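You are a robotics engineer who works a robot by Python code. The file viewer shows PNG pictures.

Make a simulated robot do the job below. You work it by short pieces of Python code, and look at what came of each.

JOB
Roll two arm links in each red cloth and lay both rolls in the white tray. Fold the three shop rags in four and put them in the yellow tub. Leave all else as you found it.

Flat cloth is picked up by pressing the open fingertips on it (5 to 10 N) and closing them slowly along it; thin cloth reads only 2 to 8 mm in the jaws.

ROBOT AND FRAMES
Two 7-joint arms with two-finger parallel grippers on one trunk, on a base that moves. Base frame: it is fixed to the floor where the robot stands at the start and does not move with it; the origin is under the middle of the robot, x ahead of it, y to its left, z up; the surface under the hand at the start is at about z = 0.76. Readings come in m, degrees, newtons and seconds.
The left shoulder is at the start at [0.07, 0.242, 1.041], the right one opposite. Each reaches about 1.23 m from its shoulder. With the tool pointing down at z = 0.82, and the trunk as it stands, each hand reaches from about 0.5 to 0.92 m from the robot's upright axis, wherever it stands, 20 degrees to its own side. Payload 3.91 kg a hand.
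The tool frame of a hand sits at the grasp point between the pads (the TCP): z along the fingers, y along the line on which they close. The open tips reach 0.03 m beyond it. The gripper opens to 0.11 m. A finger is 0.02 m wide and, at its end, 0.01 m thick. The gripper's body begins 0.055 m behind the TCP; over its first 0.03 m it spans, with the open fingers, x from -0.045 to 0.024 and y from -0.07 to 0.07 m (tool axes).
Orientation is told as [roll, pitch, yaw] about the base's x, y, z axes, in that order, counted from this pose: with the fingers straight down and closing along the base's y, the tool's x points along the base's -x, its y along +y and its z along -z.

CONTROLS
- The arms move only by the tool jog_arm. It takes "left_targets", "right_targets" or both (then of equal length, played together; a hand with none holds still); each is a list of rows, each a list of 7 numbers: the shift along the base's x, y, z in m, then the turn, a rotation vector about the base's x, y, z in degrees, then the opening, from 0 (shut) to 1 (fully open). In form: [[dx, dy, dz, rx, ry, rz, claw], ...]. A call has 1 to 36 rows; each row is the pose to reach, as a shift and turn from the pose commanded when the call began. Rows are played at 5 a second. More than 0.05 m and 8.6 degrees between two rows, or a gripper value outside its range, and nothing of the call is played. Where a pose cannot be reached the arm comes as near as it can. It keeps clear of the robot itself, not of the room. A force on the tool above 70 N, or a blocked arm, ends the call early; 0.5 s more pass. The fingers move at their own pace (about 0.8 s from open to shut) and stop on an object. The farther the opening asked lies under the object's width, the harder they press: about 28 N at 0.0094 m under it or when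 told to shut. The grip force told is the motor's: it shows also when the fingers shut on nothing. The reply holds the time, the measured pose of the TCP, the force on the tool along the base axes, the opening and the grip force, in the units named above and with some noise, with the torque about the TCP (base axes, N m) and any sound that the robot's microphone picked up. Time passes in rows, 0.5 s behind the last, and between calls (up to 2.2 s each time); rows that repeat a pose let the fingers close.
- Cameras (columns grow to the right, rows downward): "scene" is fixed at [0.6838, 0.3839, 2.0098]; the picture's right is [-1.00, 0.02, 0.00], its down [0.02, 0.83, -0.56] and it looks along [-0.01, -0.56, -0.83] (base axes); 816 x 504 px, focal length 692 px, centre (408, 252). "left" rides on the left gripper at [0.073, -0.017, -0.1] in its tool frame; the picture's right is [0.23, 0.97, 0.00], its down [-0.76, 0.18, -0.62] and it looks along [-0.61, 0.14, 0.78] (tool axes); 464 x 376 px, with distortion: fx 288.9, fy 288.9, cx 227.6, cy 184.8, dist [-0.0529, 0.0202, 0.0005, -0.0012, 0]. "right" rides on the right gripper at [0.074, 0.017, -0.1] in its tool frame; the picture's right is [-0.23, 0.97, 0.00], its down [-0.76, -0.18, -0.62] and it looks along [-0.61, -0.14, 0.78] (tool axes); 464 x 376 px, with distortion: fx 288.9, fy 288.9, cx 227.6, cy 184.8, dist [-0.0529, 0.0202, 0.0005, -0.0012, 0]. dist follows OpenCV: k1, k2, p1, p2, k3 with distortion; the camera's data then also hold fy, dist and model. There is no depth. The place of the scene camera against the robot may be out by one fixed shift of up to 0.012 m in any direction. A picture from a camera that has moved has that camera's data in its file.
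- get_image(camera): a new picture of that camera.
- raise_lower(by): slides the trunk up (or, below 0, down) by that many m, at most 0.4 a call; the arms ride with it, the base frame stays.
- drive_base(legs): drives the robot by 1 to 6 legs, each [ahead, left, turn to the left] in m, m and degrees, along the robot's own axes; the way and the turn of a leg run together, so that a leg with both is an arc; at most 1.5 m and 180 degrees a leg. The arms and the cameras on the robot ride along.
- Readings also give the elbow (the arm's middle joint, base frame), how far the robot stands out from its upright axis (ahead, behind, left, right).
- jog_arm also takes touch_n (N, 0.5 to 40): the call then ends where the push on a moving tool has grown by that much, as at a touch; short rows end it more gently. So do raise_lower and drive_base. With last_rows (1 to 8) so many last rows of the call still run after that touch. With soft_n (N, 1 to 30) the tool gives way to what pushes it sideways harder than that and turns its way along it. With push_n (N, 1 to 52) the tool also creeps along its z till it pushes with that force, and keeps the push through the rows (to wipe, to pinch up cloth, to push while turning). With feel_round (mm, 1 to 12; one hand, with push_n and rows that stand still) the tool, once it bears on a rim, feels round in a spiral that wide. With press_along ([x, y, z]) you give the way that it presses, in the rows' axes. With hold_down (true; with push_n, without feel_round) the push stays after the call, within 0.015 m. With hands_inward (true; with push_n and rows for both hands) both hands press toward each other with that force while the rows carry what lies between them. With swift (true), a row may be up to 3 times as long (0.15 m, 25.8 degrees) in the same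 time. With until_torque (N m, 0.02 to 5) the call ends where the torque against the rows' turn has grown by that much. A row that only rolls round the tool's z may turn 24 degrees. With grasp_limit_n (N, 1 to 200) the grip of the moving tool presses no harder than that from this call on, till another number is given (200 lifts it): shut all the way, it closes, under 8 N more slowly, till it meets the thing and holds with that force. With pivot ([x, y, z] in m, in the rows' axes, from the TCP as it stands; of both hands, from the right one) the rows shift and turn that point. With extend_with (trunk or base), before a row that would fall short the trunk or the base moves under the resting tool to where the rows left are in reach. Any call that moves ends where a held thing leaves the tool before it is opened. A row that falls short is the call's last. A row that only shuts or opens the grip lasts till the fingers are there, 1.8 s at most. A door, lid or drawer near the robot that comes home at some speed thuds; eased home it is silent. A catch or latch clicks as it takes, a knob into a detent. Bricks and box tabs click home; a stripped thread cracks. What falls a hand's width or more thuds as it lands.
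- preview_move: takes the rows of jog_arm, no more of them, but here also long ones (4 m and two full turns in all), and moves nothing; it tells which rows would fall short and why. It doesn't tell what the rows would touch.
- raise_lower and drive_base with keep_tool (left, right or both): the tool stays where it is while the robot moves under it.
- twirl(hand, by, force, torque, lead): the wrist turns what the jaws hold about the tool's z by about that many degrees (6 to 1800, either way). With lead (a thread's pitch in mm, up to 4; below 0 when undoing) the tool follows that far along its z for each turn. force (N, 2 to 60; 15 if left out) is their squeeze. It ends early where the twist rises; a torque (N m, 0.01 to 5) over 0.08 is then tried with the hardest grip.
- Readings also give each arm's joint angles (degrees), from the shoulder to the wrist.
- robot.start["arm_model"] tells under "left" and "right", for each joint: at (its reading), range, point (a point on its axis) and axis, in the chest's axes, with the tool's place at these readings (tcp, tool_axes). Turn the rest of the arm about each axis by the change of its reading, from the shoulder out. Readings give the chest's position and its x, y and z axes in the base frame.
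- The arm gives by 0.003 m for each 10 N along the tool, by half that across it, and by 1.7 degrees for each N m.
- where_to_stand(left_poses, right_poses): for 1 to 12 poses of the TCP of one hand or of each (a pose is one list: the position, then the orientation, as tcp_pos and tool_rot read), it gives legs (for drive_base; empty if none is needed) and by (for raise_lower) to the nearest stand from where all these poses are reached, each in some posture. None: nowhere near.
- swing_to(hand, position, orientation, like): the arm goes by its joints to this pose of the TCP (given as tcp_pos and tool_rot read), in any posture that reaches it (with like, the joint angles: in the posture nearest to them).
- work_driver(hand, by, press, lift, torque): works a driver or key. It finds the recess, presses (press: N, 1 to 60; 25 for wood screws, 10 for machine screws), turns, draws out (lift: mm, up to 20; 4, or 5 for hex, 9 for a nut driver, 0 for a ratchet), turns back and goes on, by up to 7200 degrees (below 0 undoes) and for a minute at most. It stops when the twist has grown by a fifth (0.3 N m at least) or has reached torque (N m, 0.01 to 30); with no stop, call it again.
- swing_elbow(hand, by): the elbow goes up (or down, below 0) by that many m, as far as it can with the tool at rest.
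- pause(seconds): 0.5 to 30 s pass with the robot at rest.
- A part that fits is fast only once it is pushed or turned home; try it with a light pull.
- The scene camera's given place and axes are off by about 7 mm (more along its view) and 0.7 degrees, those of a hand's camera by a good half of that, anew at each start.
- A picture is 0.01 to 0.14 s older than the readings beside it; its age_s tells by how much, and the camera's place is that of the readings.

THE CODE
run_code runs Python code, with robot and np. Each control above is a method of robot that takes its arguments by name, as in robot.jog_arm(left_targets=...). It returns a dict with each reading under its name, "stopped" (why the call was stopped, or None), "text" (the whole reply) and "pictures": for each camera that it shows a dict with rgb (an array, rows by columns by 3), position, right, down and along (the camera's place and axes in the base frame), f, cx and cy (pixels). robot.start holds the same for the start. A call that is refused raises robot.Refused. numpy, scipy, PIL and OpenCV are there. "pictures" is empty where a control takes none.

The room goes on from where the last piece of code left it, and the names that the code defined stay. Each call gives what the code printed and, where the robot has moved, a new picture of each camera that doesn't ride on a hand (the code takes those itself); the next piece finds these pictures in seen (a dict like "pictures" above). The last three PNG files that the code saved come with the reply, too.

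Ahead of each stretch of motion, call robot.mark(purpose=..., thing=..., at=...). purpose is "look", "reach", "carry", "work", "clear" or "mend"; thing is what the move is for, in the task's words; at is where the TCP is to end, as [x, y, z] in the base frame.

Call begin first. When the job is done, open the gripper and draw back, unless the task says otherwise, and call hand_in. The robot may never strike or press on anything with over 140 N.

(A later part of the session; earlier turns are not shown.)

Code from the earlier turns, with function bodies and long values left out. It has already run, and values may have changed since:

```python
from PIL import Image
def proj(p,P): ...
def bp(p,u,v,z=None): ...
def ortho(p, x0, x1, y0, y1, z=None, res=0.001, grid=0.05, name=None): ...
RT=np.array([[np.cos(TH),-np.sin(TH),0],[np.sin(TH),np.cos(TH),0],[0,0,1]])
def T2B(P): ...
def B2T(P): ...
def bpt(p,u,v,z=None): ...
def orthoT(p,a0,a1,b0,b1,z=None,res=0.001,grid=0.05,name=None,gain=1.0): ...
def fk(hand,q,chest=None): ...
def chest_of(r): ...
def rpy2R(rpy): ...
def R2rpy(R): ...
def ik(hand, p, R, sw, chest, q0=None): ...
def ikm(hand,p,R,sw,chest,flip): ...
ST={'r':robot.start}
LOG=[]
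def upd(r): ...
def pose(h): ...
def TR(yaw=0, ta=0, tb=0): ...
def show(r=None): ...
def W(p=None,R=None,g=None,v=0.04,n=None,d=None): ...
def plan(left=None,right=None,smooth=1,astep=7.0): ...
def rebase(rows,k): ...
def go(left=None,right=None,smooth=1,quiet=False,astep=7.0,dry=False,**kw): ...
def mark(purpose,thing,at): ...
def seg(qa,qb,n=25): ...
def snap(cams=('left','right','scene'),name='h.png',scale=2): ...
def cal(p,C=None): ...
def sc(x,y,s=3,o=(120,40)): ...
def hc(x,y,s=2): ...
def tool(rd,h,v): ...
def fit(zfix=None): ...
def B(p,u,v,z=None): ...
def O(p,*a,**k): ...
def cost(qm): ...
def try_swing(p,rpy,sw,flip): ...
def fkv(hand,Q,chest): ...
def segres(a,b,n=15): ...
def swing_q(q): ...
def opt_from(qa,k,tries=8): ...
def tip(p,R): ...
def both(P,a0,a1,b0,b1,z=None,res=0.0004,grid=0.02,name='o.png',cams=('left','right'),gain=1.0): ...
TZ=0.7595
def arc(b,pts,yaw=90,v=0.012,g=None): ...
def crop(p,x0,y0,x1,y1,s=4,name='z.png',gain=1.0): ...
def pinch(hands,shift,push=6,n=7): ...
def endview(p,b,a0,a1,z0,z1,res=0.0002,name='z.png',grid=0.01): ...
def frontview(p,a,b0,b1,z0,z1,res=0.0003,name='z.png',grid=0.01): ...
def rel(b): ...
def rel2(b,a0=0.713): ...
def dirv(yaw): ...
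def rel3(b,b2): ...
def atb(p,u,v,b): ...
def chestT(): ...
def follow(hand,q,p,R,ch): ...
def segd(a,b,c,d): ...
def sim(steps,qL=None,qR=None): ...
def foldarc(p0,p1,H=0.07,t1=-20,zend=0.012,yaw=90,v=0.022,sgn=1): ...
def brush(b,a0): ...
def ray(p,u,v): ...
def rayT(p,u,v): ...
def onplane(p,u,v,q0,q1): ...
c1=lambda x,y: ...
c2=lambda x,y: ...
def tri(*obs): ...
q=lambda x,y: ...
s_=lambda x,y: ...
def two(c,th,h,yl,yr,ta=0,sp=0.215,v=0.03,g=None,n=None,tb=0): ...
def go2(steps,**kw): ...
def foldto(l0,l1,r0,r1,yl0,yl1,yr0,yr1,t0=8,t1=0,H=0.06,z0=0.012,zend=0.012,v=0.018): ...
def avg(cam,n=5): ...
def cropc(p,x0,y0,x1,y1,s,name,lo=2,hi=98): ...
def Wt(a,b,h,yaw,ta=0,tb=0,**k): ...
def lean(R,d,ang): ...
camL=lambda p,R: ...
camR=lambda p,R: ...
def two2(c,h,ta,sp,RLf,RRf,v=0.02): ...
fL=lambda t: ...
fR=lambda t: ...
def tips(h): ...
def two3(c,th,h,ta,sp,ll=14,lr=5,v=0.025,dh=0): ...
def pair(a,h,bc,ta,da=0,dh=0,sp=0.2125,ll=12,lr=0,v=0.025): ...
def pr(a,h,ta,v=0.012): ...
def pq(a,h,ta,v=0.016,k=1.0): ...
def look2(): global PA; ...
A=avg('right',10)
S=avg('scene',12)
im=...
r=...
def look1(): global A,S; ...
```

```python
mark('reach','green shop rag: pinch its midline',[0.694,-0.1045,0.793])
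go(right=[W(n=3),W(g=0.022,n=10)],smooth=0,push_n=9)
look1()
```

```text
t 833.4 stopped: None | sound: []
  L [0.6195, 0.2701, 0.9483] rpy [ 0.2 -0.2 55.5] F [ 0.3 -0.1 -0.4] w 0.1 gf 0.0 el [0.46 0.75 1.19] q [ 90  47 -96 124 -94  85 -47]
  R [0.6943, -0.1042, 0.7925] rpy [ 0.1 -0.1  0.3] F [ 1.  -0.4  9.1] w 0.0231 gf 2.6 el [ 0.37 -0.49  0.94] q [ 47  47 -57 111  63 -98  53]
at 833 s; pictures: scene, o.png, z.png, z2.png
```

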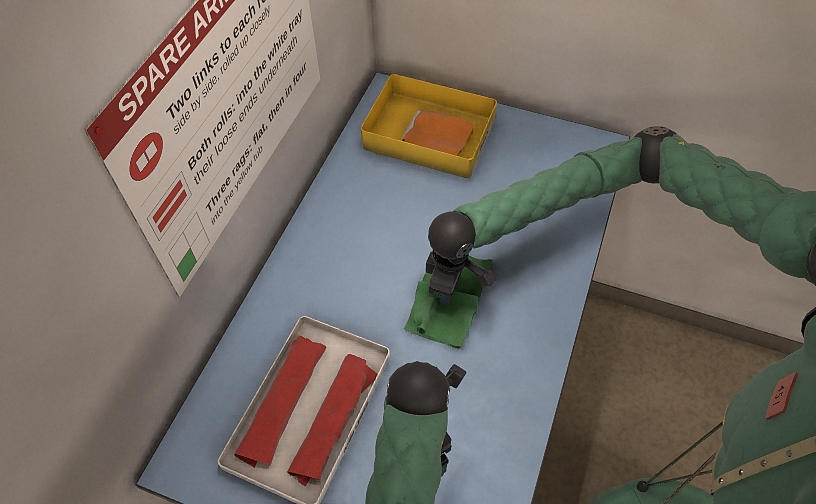

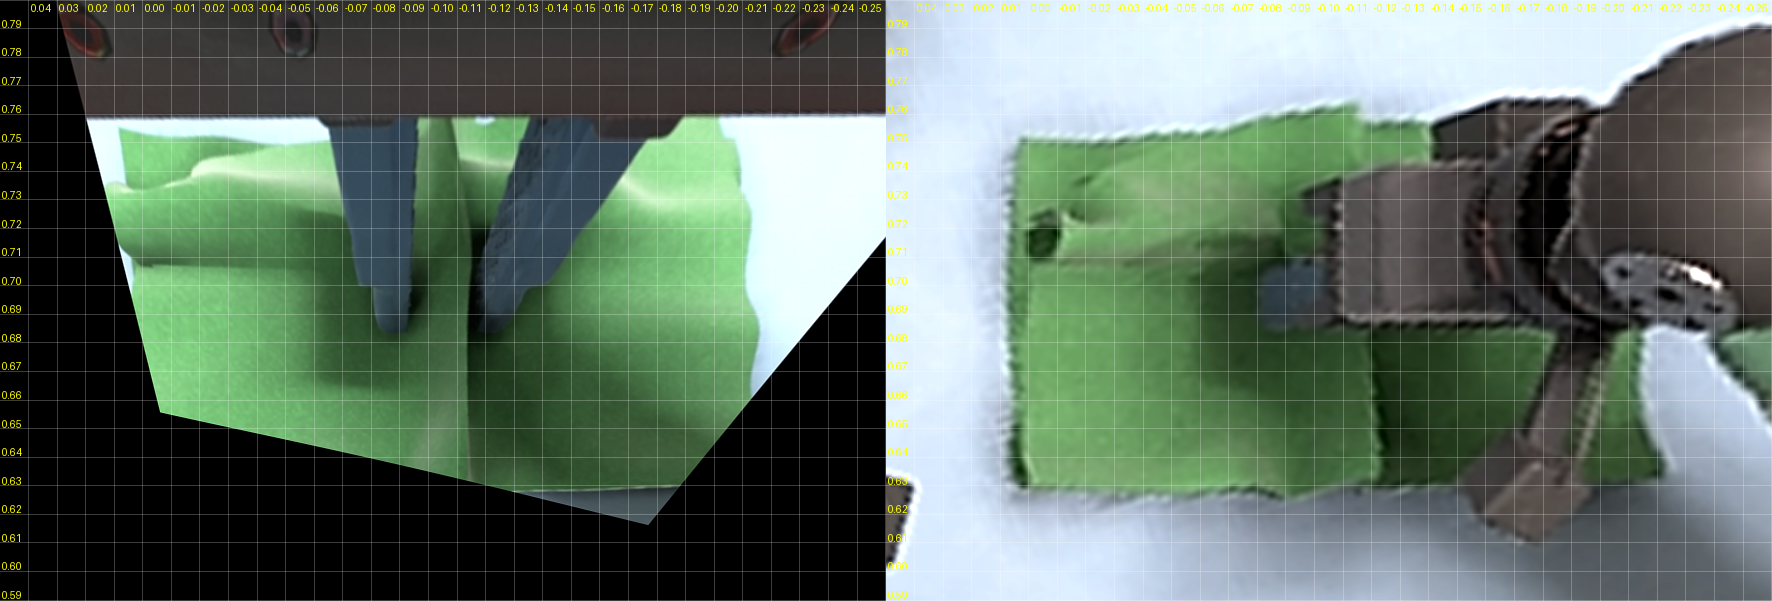

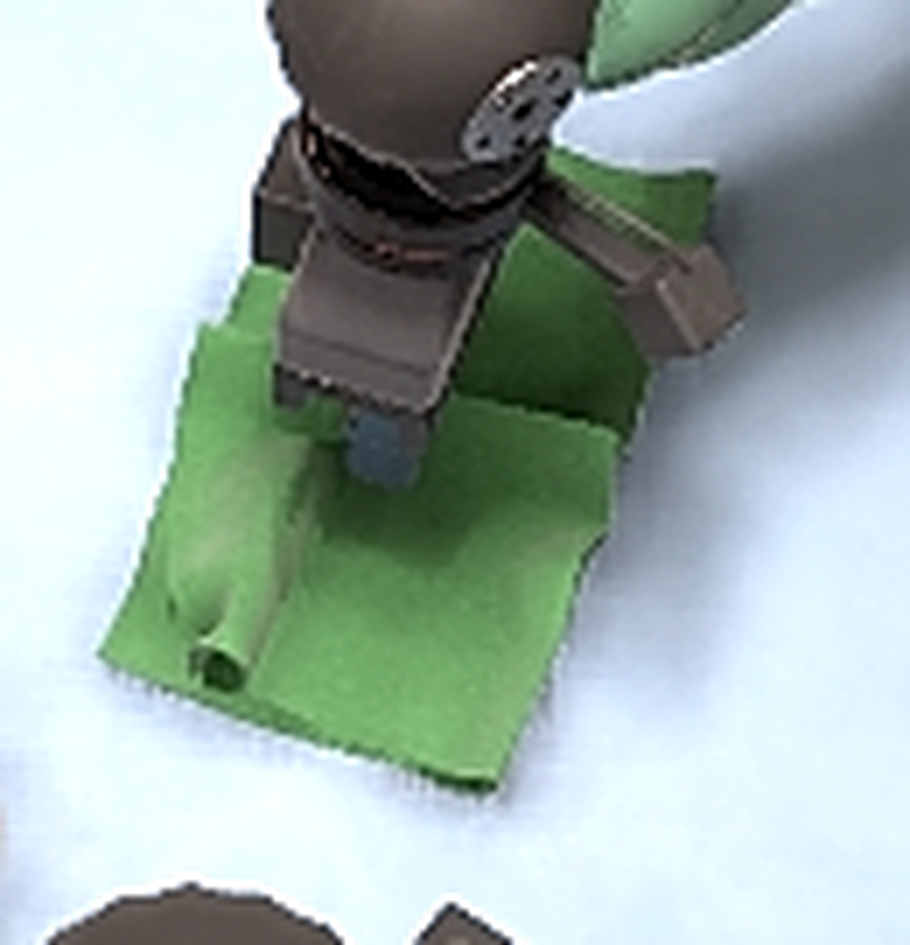

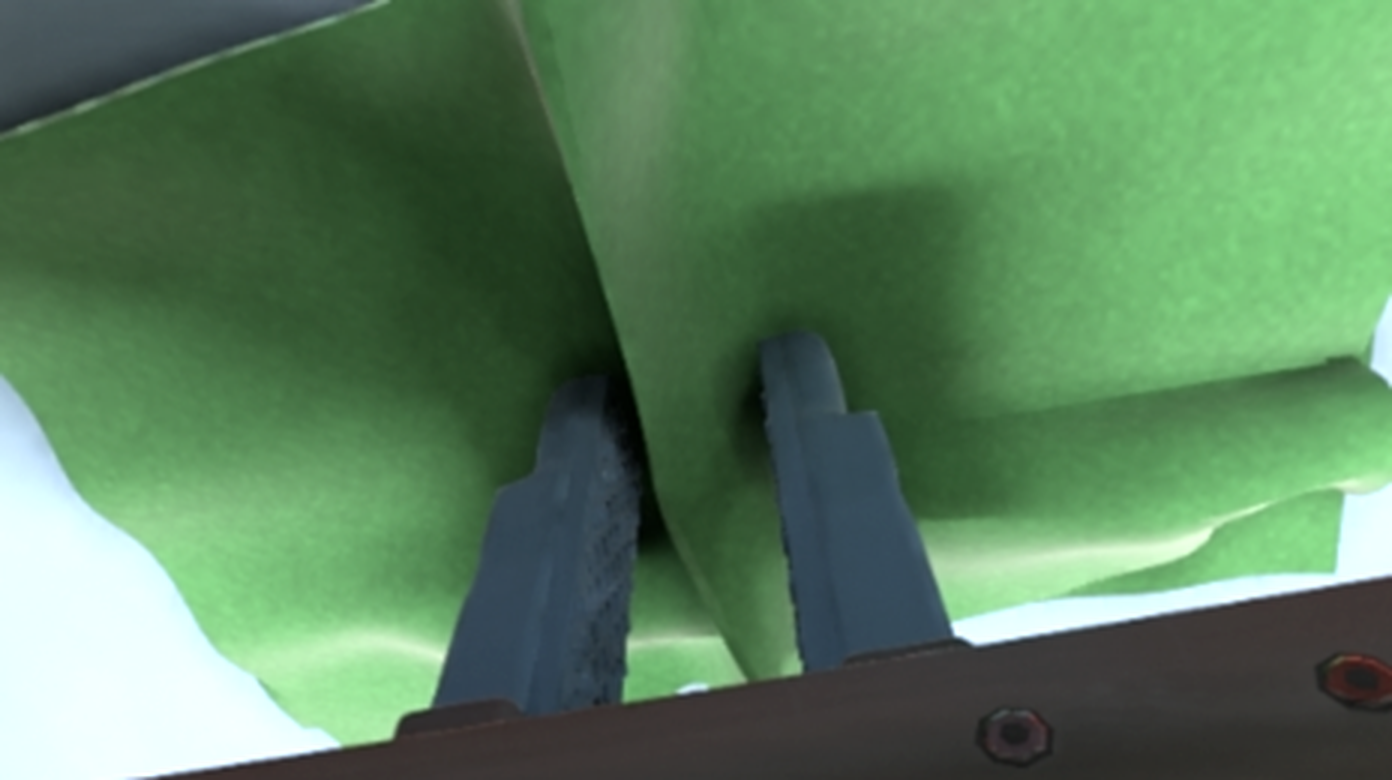

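```python
go(right=[W(g=0,n=5),W(n=3)],smooth=0,push_n=8,grasp_limit_n=60)
look1()
```

```text
t 840.0 stopped: None | sound: []
  L [0.6194, 0.2702, 0.9484] rpy [ 0.2 -0.2 55.5] F [ 0.5 -0.2 -0.5] w 0.1 gf 0.0 el [0.46 0.75 1.19] q [ 90  47 -96 124 -94  85 -47]
  R [0.6943, -0.1042, 0.7925] rpy [ 0.1 -0.1 -0. ] F [ 1.1 -1.2  9.4] w 0.005 gf 5.4 el [ 0.37 -0.49  0.94] q [ 46  47 -57 111  63 -98  54]
at 840 s; pictures: scene, o.png, z.png, z2.png
```

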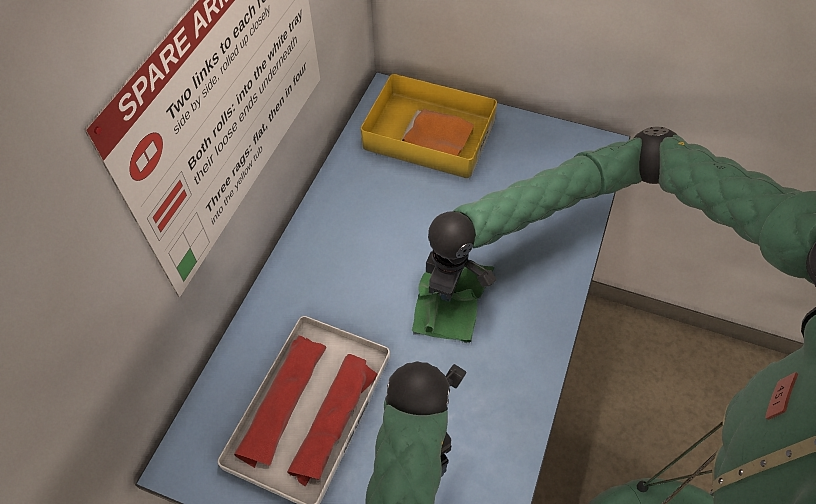

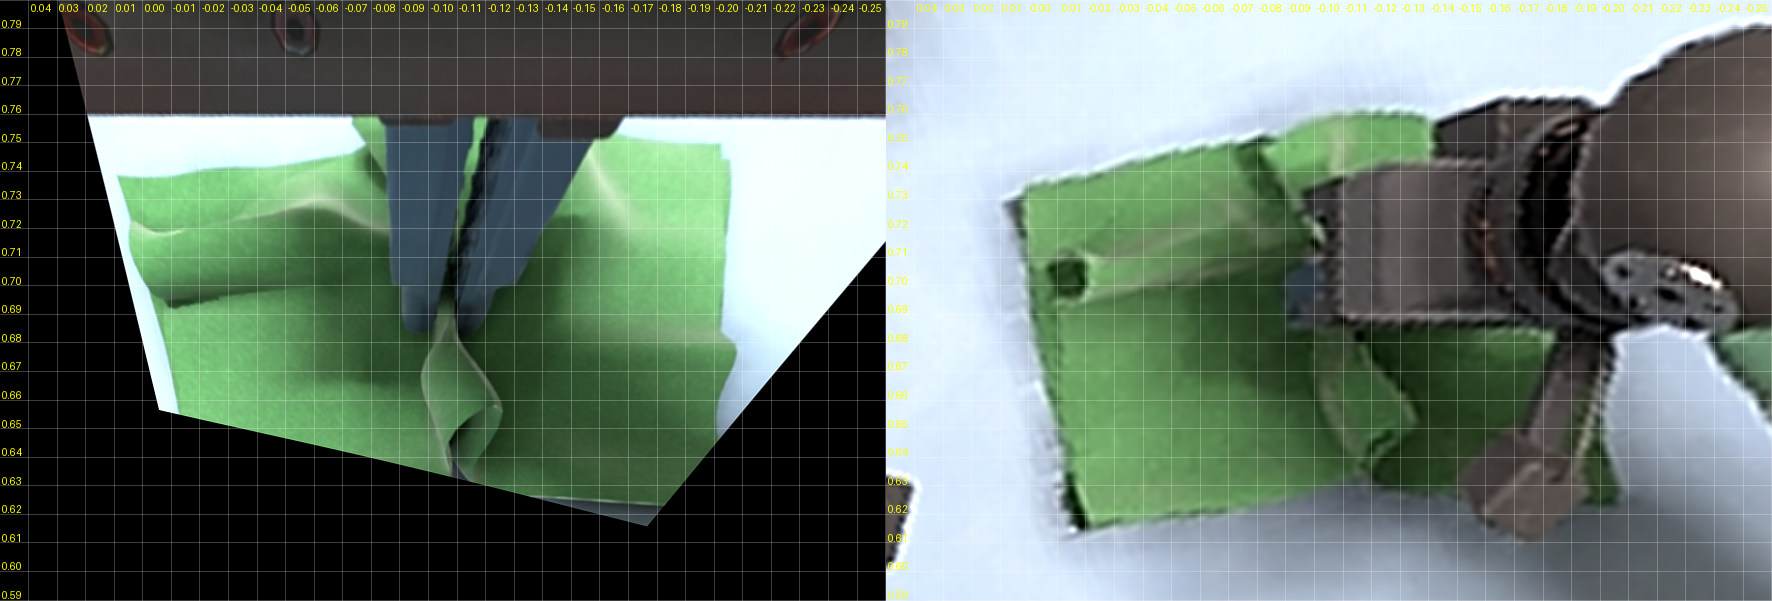

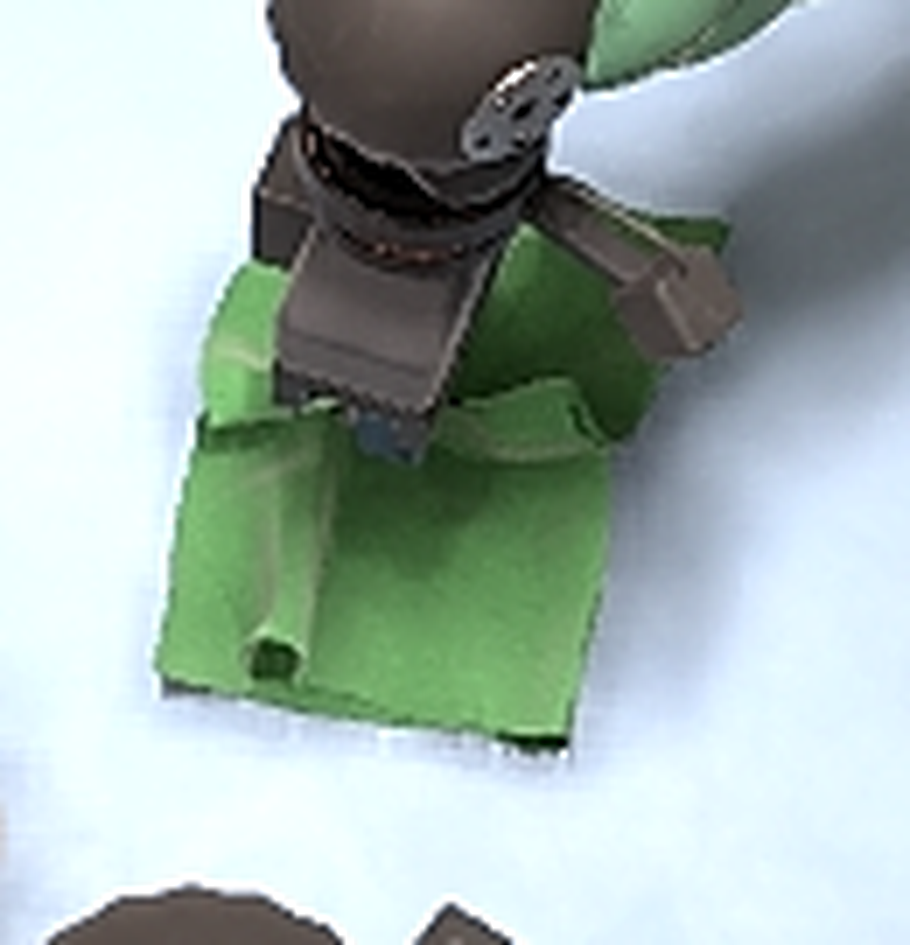

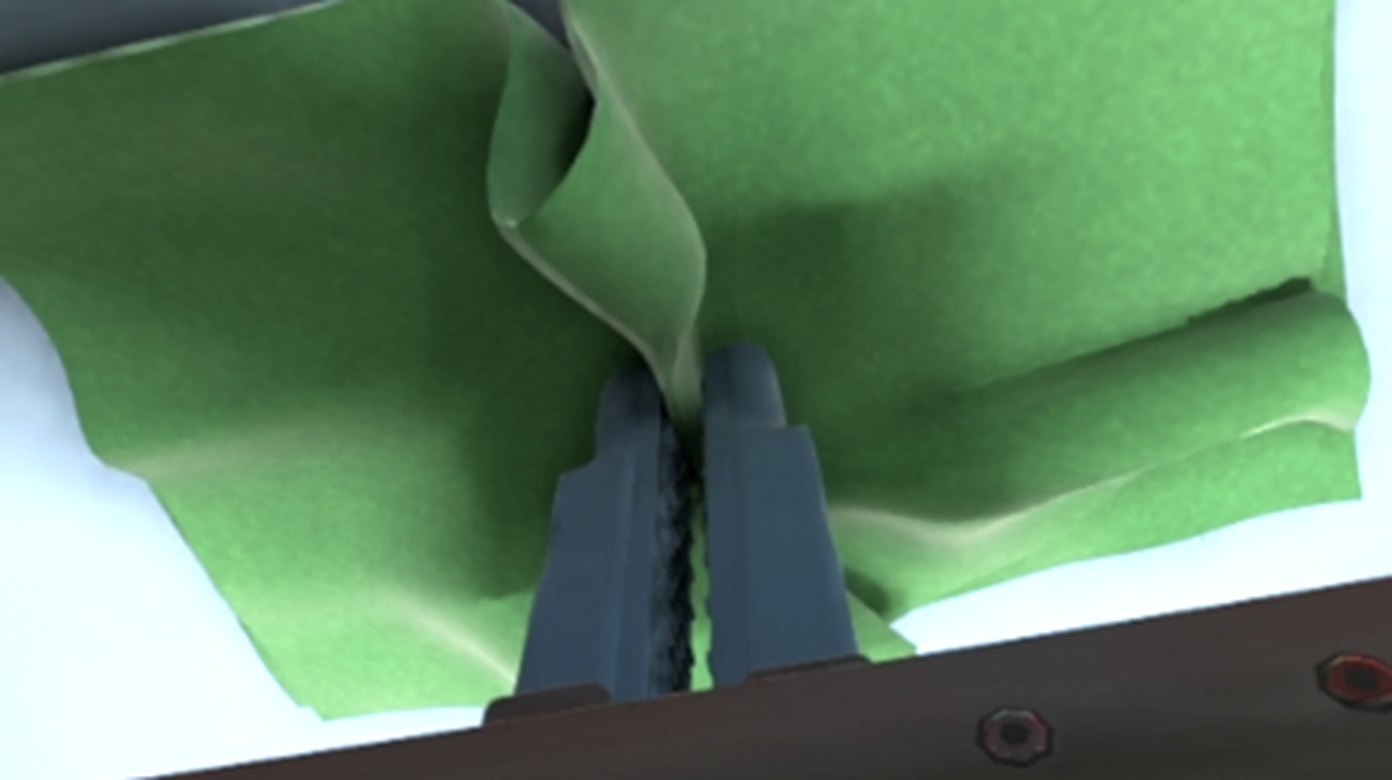

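```python
mark('work','green shop rag: second fold',[0.694,-0.108,0.88])
go(right=[W(g=0,n=3),W(d=[0,0,0.012],v=0.005),W(d=[0,-0.003,0.068],v=0.014)],grasp_limit_n=200)
look1()
crop(S,400,225,520,345,s=8,name='z.png',gain=1.7)
```

```text
t 842.8 stopped: None | sound: []
  L [0.6195, 0.27, 0.9483] rpy [ 0.2 -0.2 55.5] F [ 0.4 -0.3 -0.5] w 0.1 gf 0.0 el [0.46 0.75 1.19] q [ 90  47 -96 124 -94  85 -47]
  R [0.694, -0.1072, 0.87] rpy [ 0.1 -0.1 -0. ] F [ 0.9  0.4 -0.3] w 0.004 gf 2.8 el [ 0.38 -0.49  0.96] q [  50   48  -54  114   68 -104   56]
at 843 s; pictures: scene, o.png, z2.png, z.png
```

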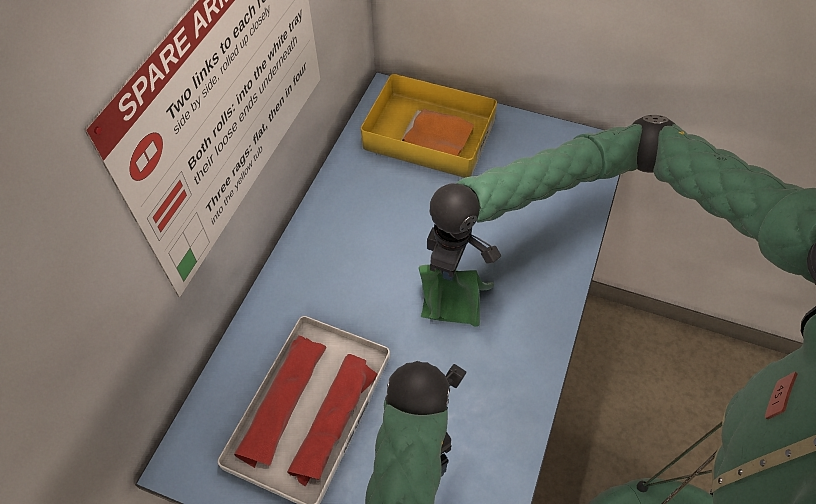

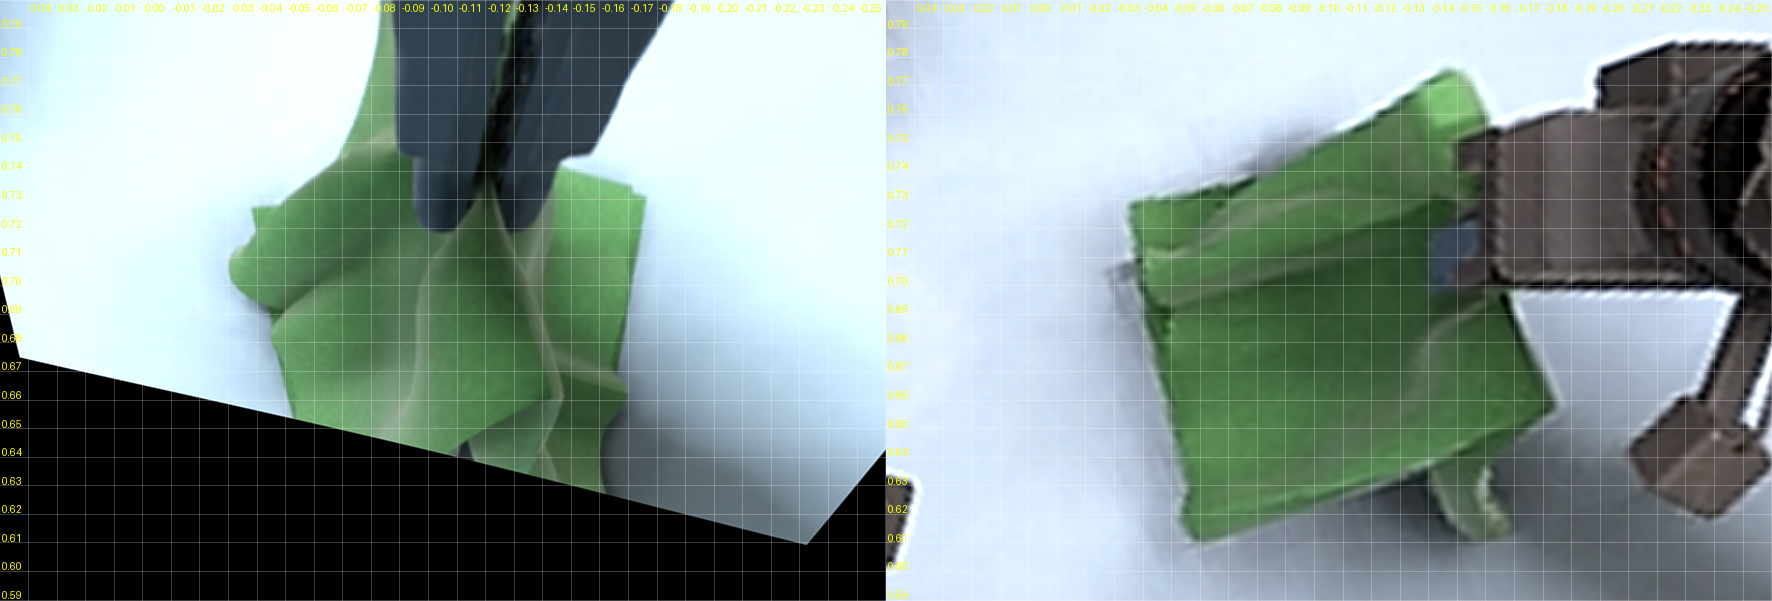

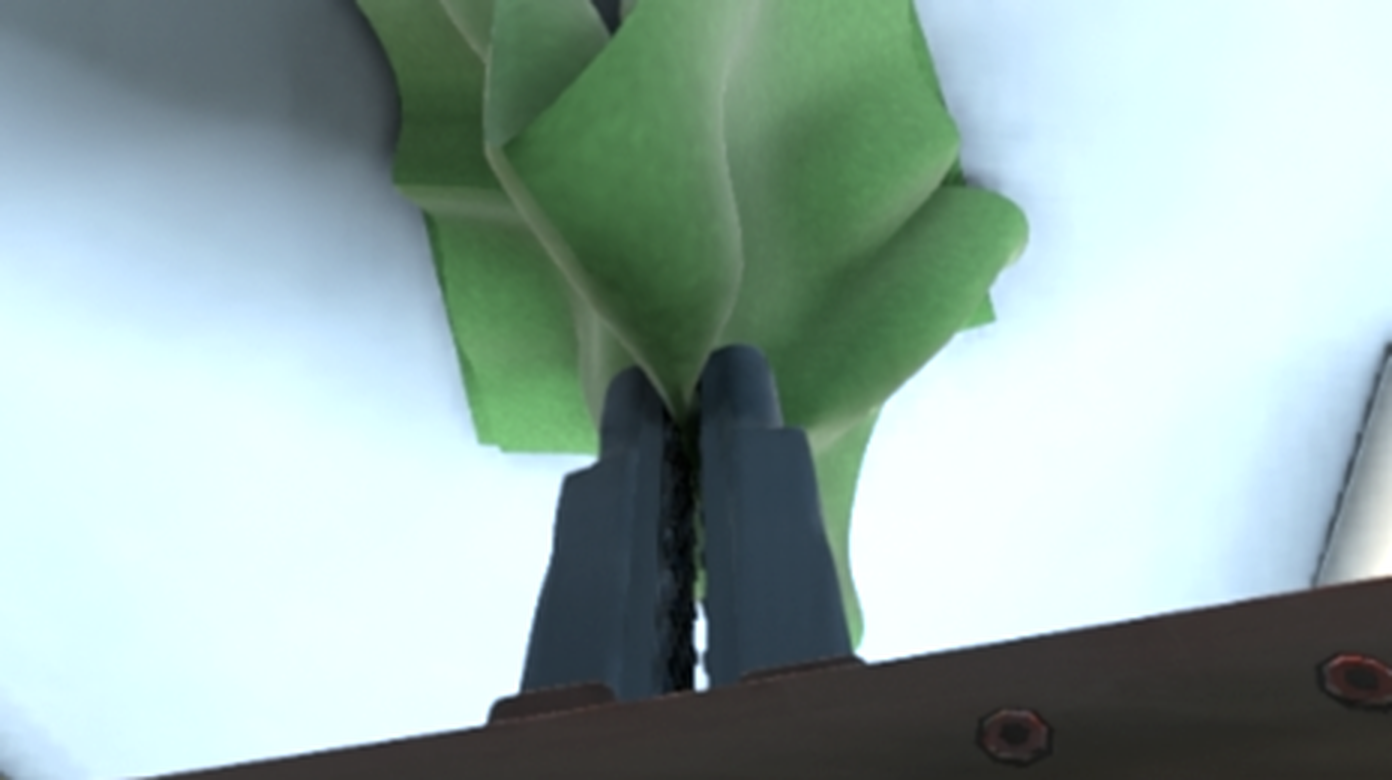

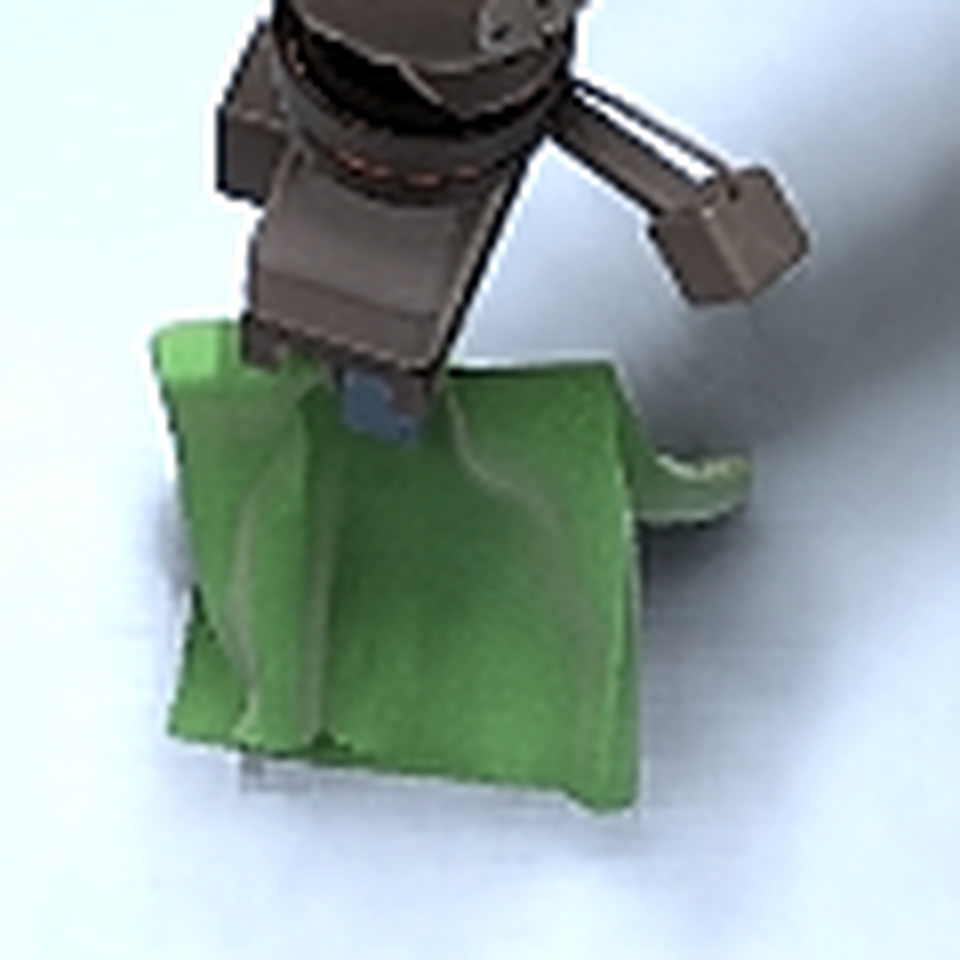

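```python
ws=[W([0.69,-0.135,0.925],TR(5),v=0.018),W([0.668,-0.31,0.95],TR(45),v=0.03),W([0.678,-0.47,0.948],TR(84),v=0.03),W([0.685,-0.512,0.945],TR(90),v=0.016)]
go(right=ws,dry=True)
mark('carry','green shop rag to the yellow tub',[0.685,-0.512,0.945])
go(right=ws)
A=avg('right',6); S=avg('scene',10)
Image.fromarray(A['rgb']).resize((1160,940),Image.LANCZOS).save('h.png')
crop(S,350,55,560,215,s=6,name='z.png',gain=1.6)
```

```text
20 rows; every row is in reach
t 848.0 stopped: None | sound: []
  L [0.6192, 0.2694, 0.948] rpy [ 0.2 -0.3 55.5] F [ 0.4 -0.  -0.4] w 0.1 gf 0.0 el [0.46 0.75 1.19] q [ 90  47 -96 124 -94  85 -47]
  R [0.6847, -0.5124, 0.9446] rpy [ 0.1 -0.2 90.2] F [ 0.7  0.3 -0.1] w 0.0033 gf 28.1 el [ 0.19 -0.63  1.13] q [ 53  79 -52 100  83 -92 -72]
at 848 s; pictures: scene, h.png, z.png
```

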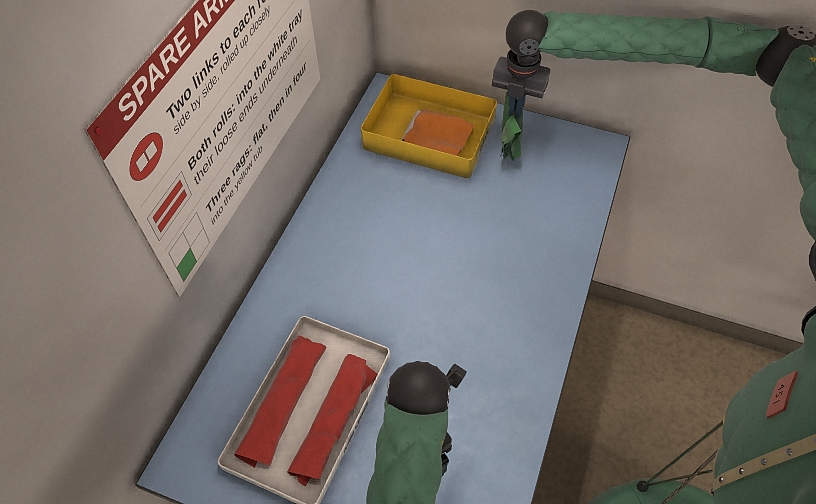

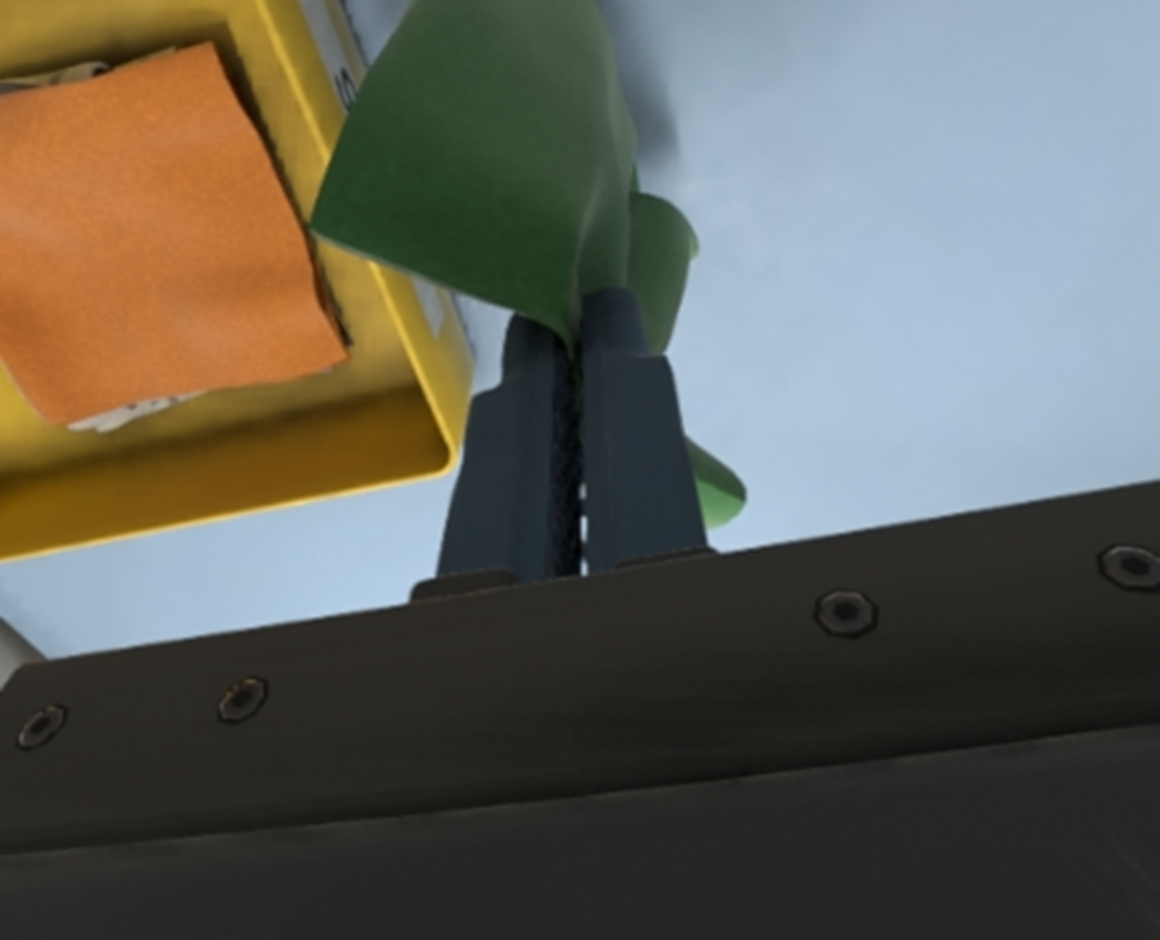

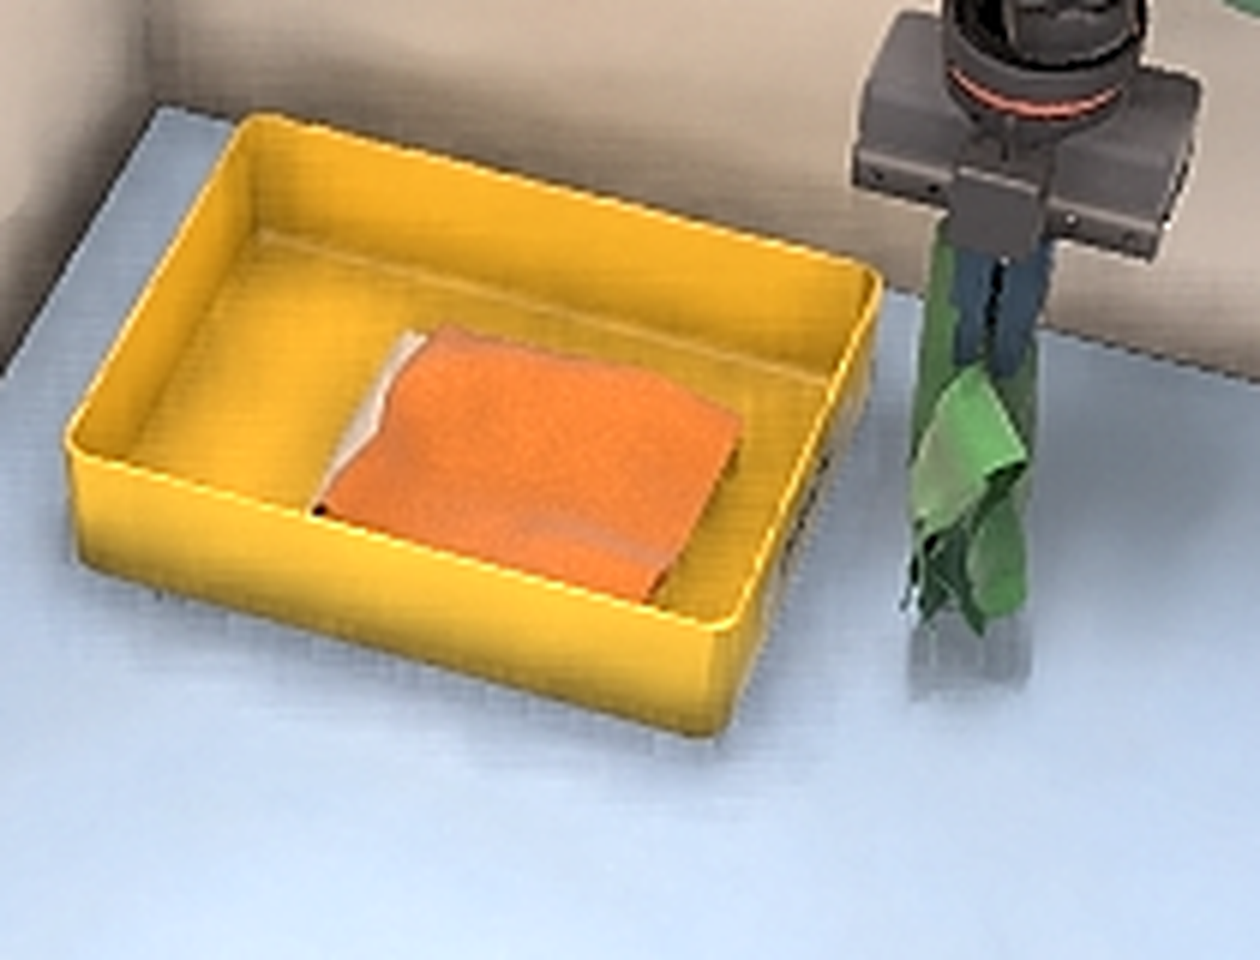

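```python
ws=arc(-0.514,[(0.75,0.137,0),(0.81,0.116,-6),(0.850,0.094,-13),(0.880,0.072,-20),(0.900,0.053,-25),(0.910,0.040,-28)],v=0.014)
go(right=ws,dry=True)
mark('carry','green shop rag into the yellow tub',[0.924,-0.514,0.826])
go(right=ws,astep=5)
A=avg('right',6); S=avg('scene',10)
Image.fromarray(A['rgb']).resize((1160,940),Image.LANCZOS).save('h.png')
crop(S,350,55,520,195,s=7,name='z.png',gain=1.6)
```

```text
23 rows; every row is in reach
t 853.4 stopped: None | sound: []
  L [0.6192, 0.2695, 0.9481] rpy [ 0.2 -0.3 55.5] F [ 0.6  0.1 -0.5] w 0.1 gf 0.0 el [0.46 0.75 1.19] q [ 90  47 -96 125 -94  85 -47]
  R [0.9265, -0.5153, 0.8254] rpy [28.1  0.1 89.9] F [ 0.5  0.1 -0.1] w 0.0033 gf 28.2 el [ 0.53 -0.37  1.08] q [  75   32  -67   21   65 -110 -104]
at 853 s; pictures: scene, h.png, z.png
```

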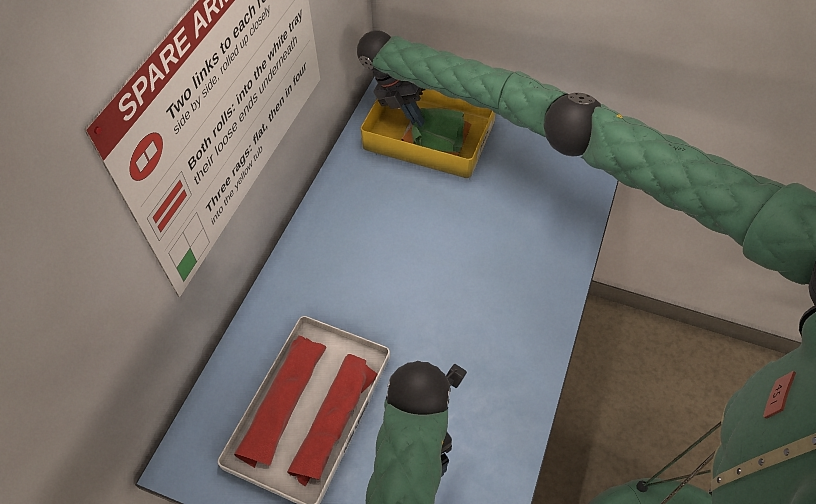

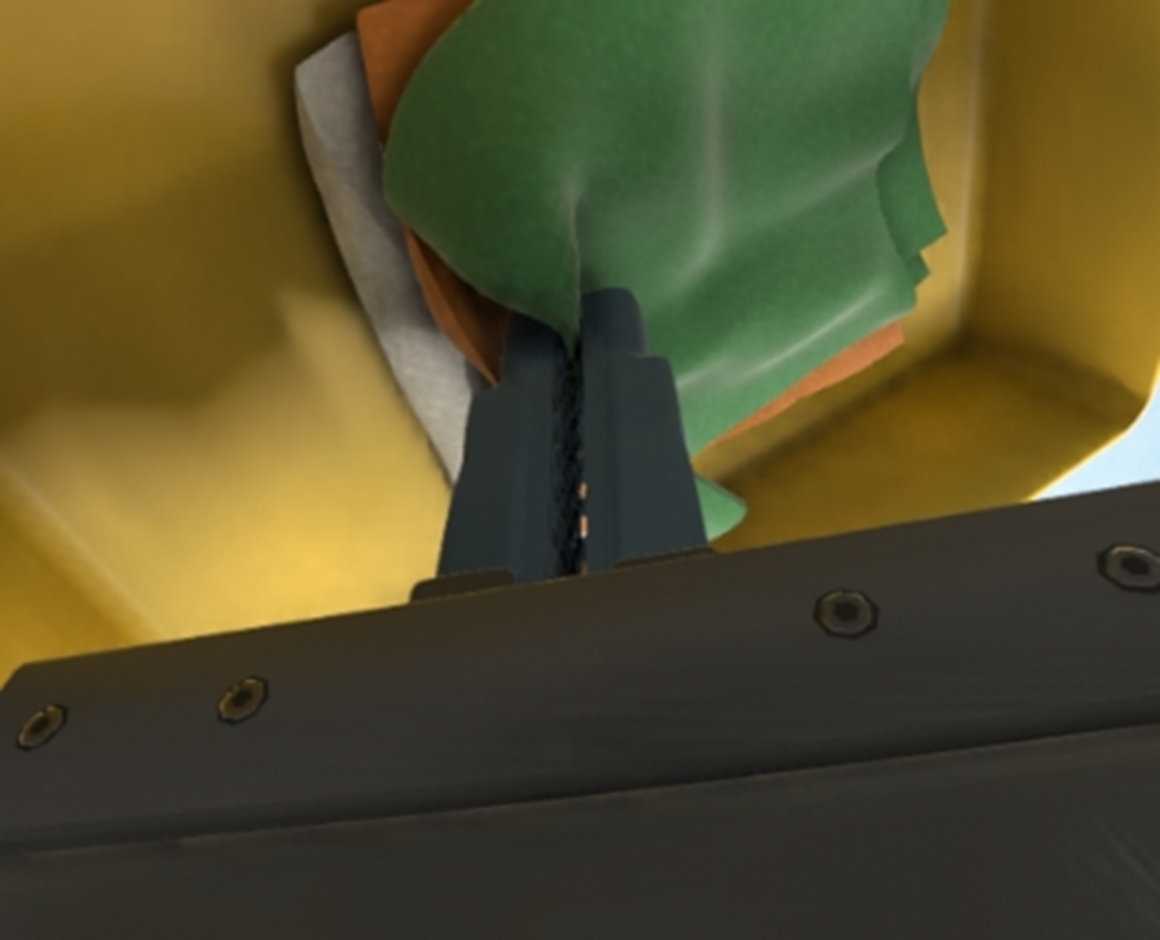

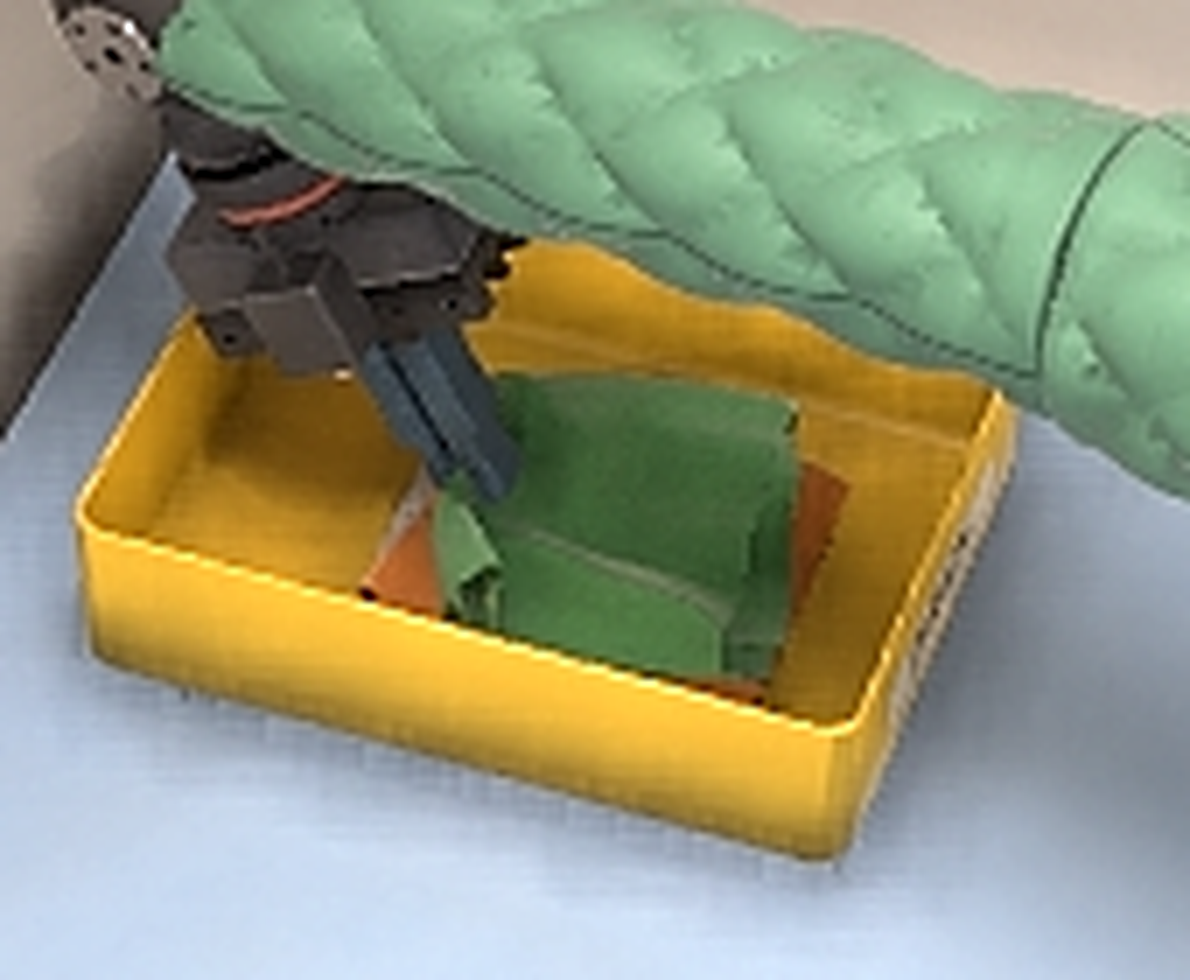

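```python
mark('clear','green shop rag in the yellow tub',[0.938,-0.515,0.826])
go(right=[Wt(0.918,-0.515,0.038,90,-25,g=0.016,n=3),Wt(0.932,-0.515,0.037,90,-14,g=0.045,n=5)],astep=4)
A=avg('right',6); S=avg('scene',10)
Image.fromarray(A['rgb']).resize((1160,940),Image.LANCZOS).save('h.png')
crop(S,350,55,520,195,s=7,name='z.png',gain=1.6)
```

```text
t 855.6 stopped: None | sound: []
  L [0.6191, 0.2696, 0.9481] rpy [ 0.2 -0.3 55.5] F [ 0.4 -0.2 -0.7] w 0.1 gf 0.0 el [0.46 0.75 1.19] q [ 90  47 -96 125 -94  85 -47]
  R [0.9373, -0.5142, 0.8262] rpy [13.5  0.1 90.3] F [0.6 0.2 0.1] w 0.0452 gf 0.1 el [ 0.48 -0.44  1.06] q [  70   41  -64   40   70 -100  -94]
at 856 s; pictures: scene, h.png, z.png
```

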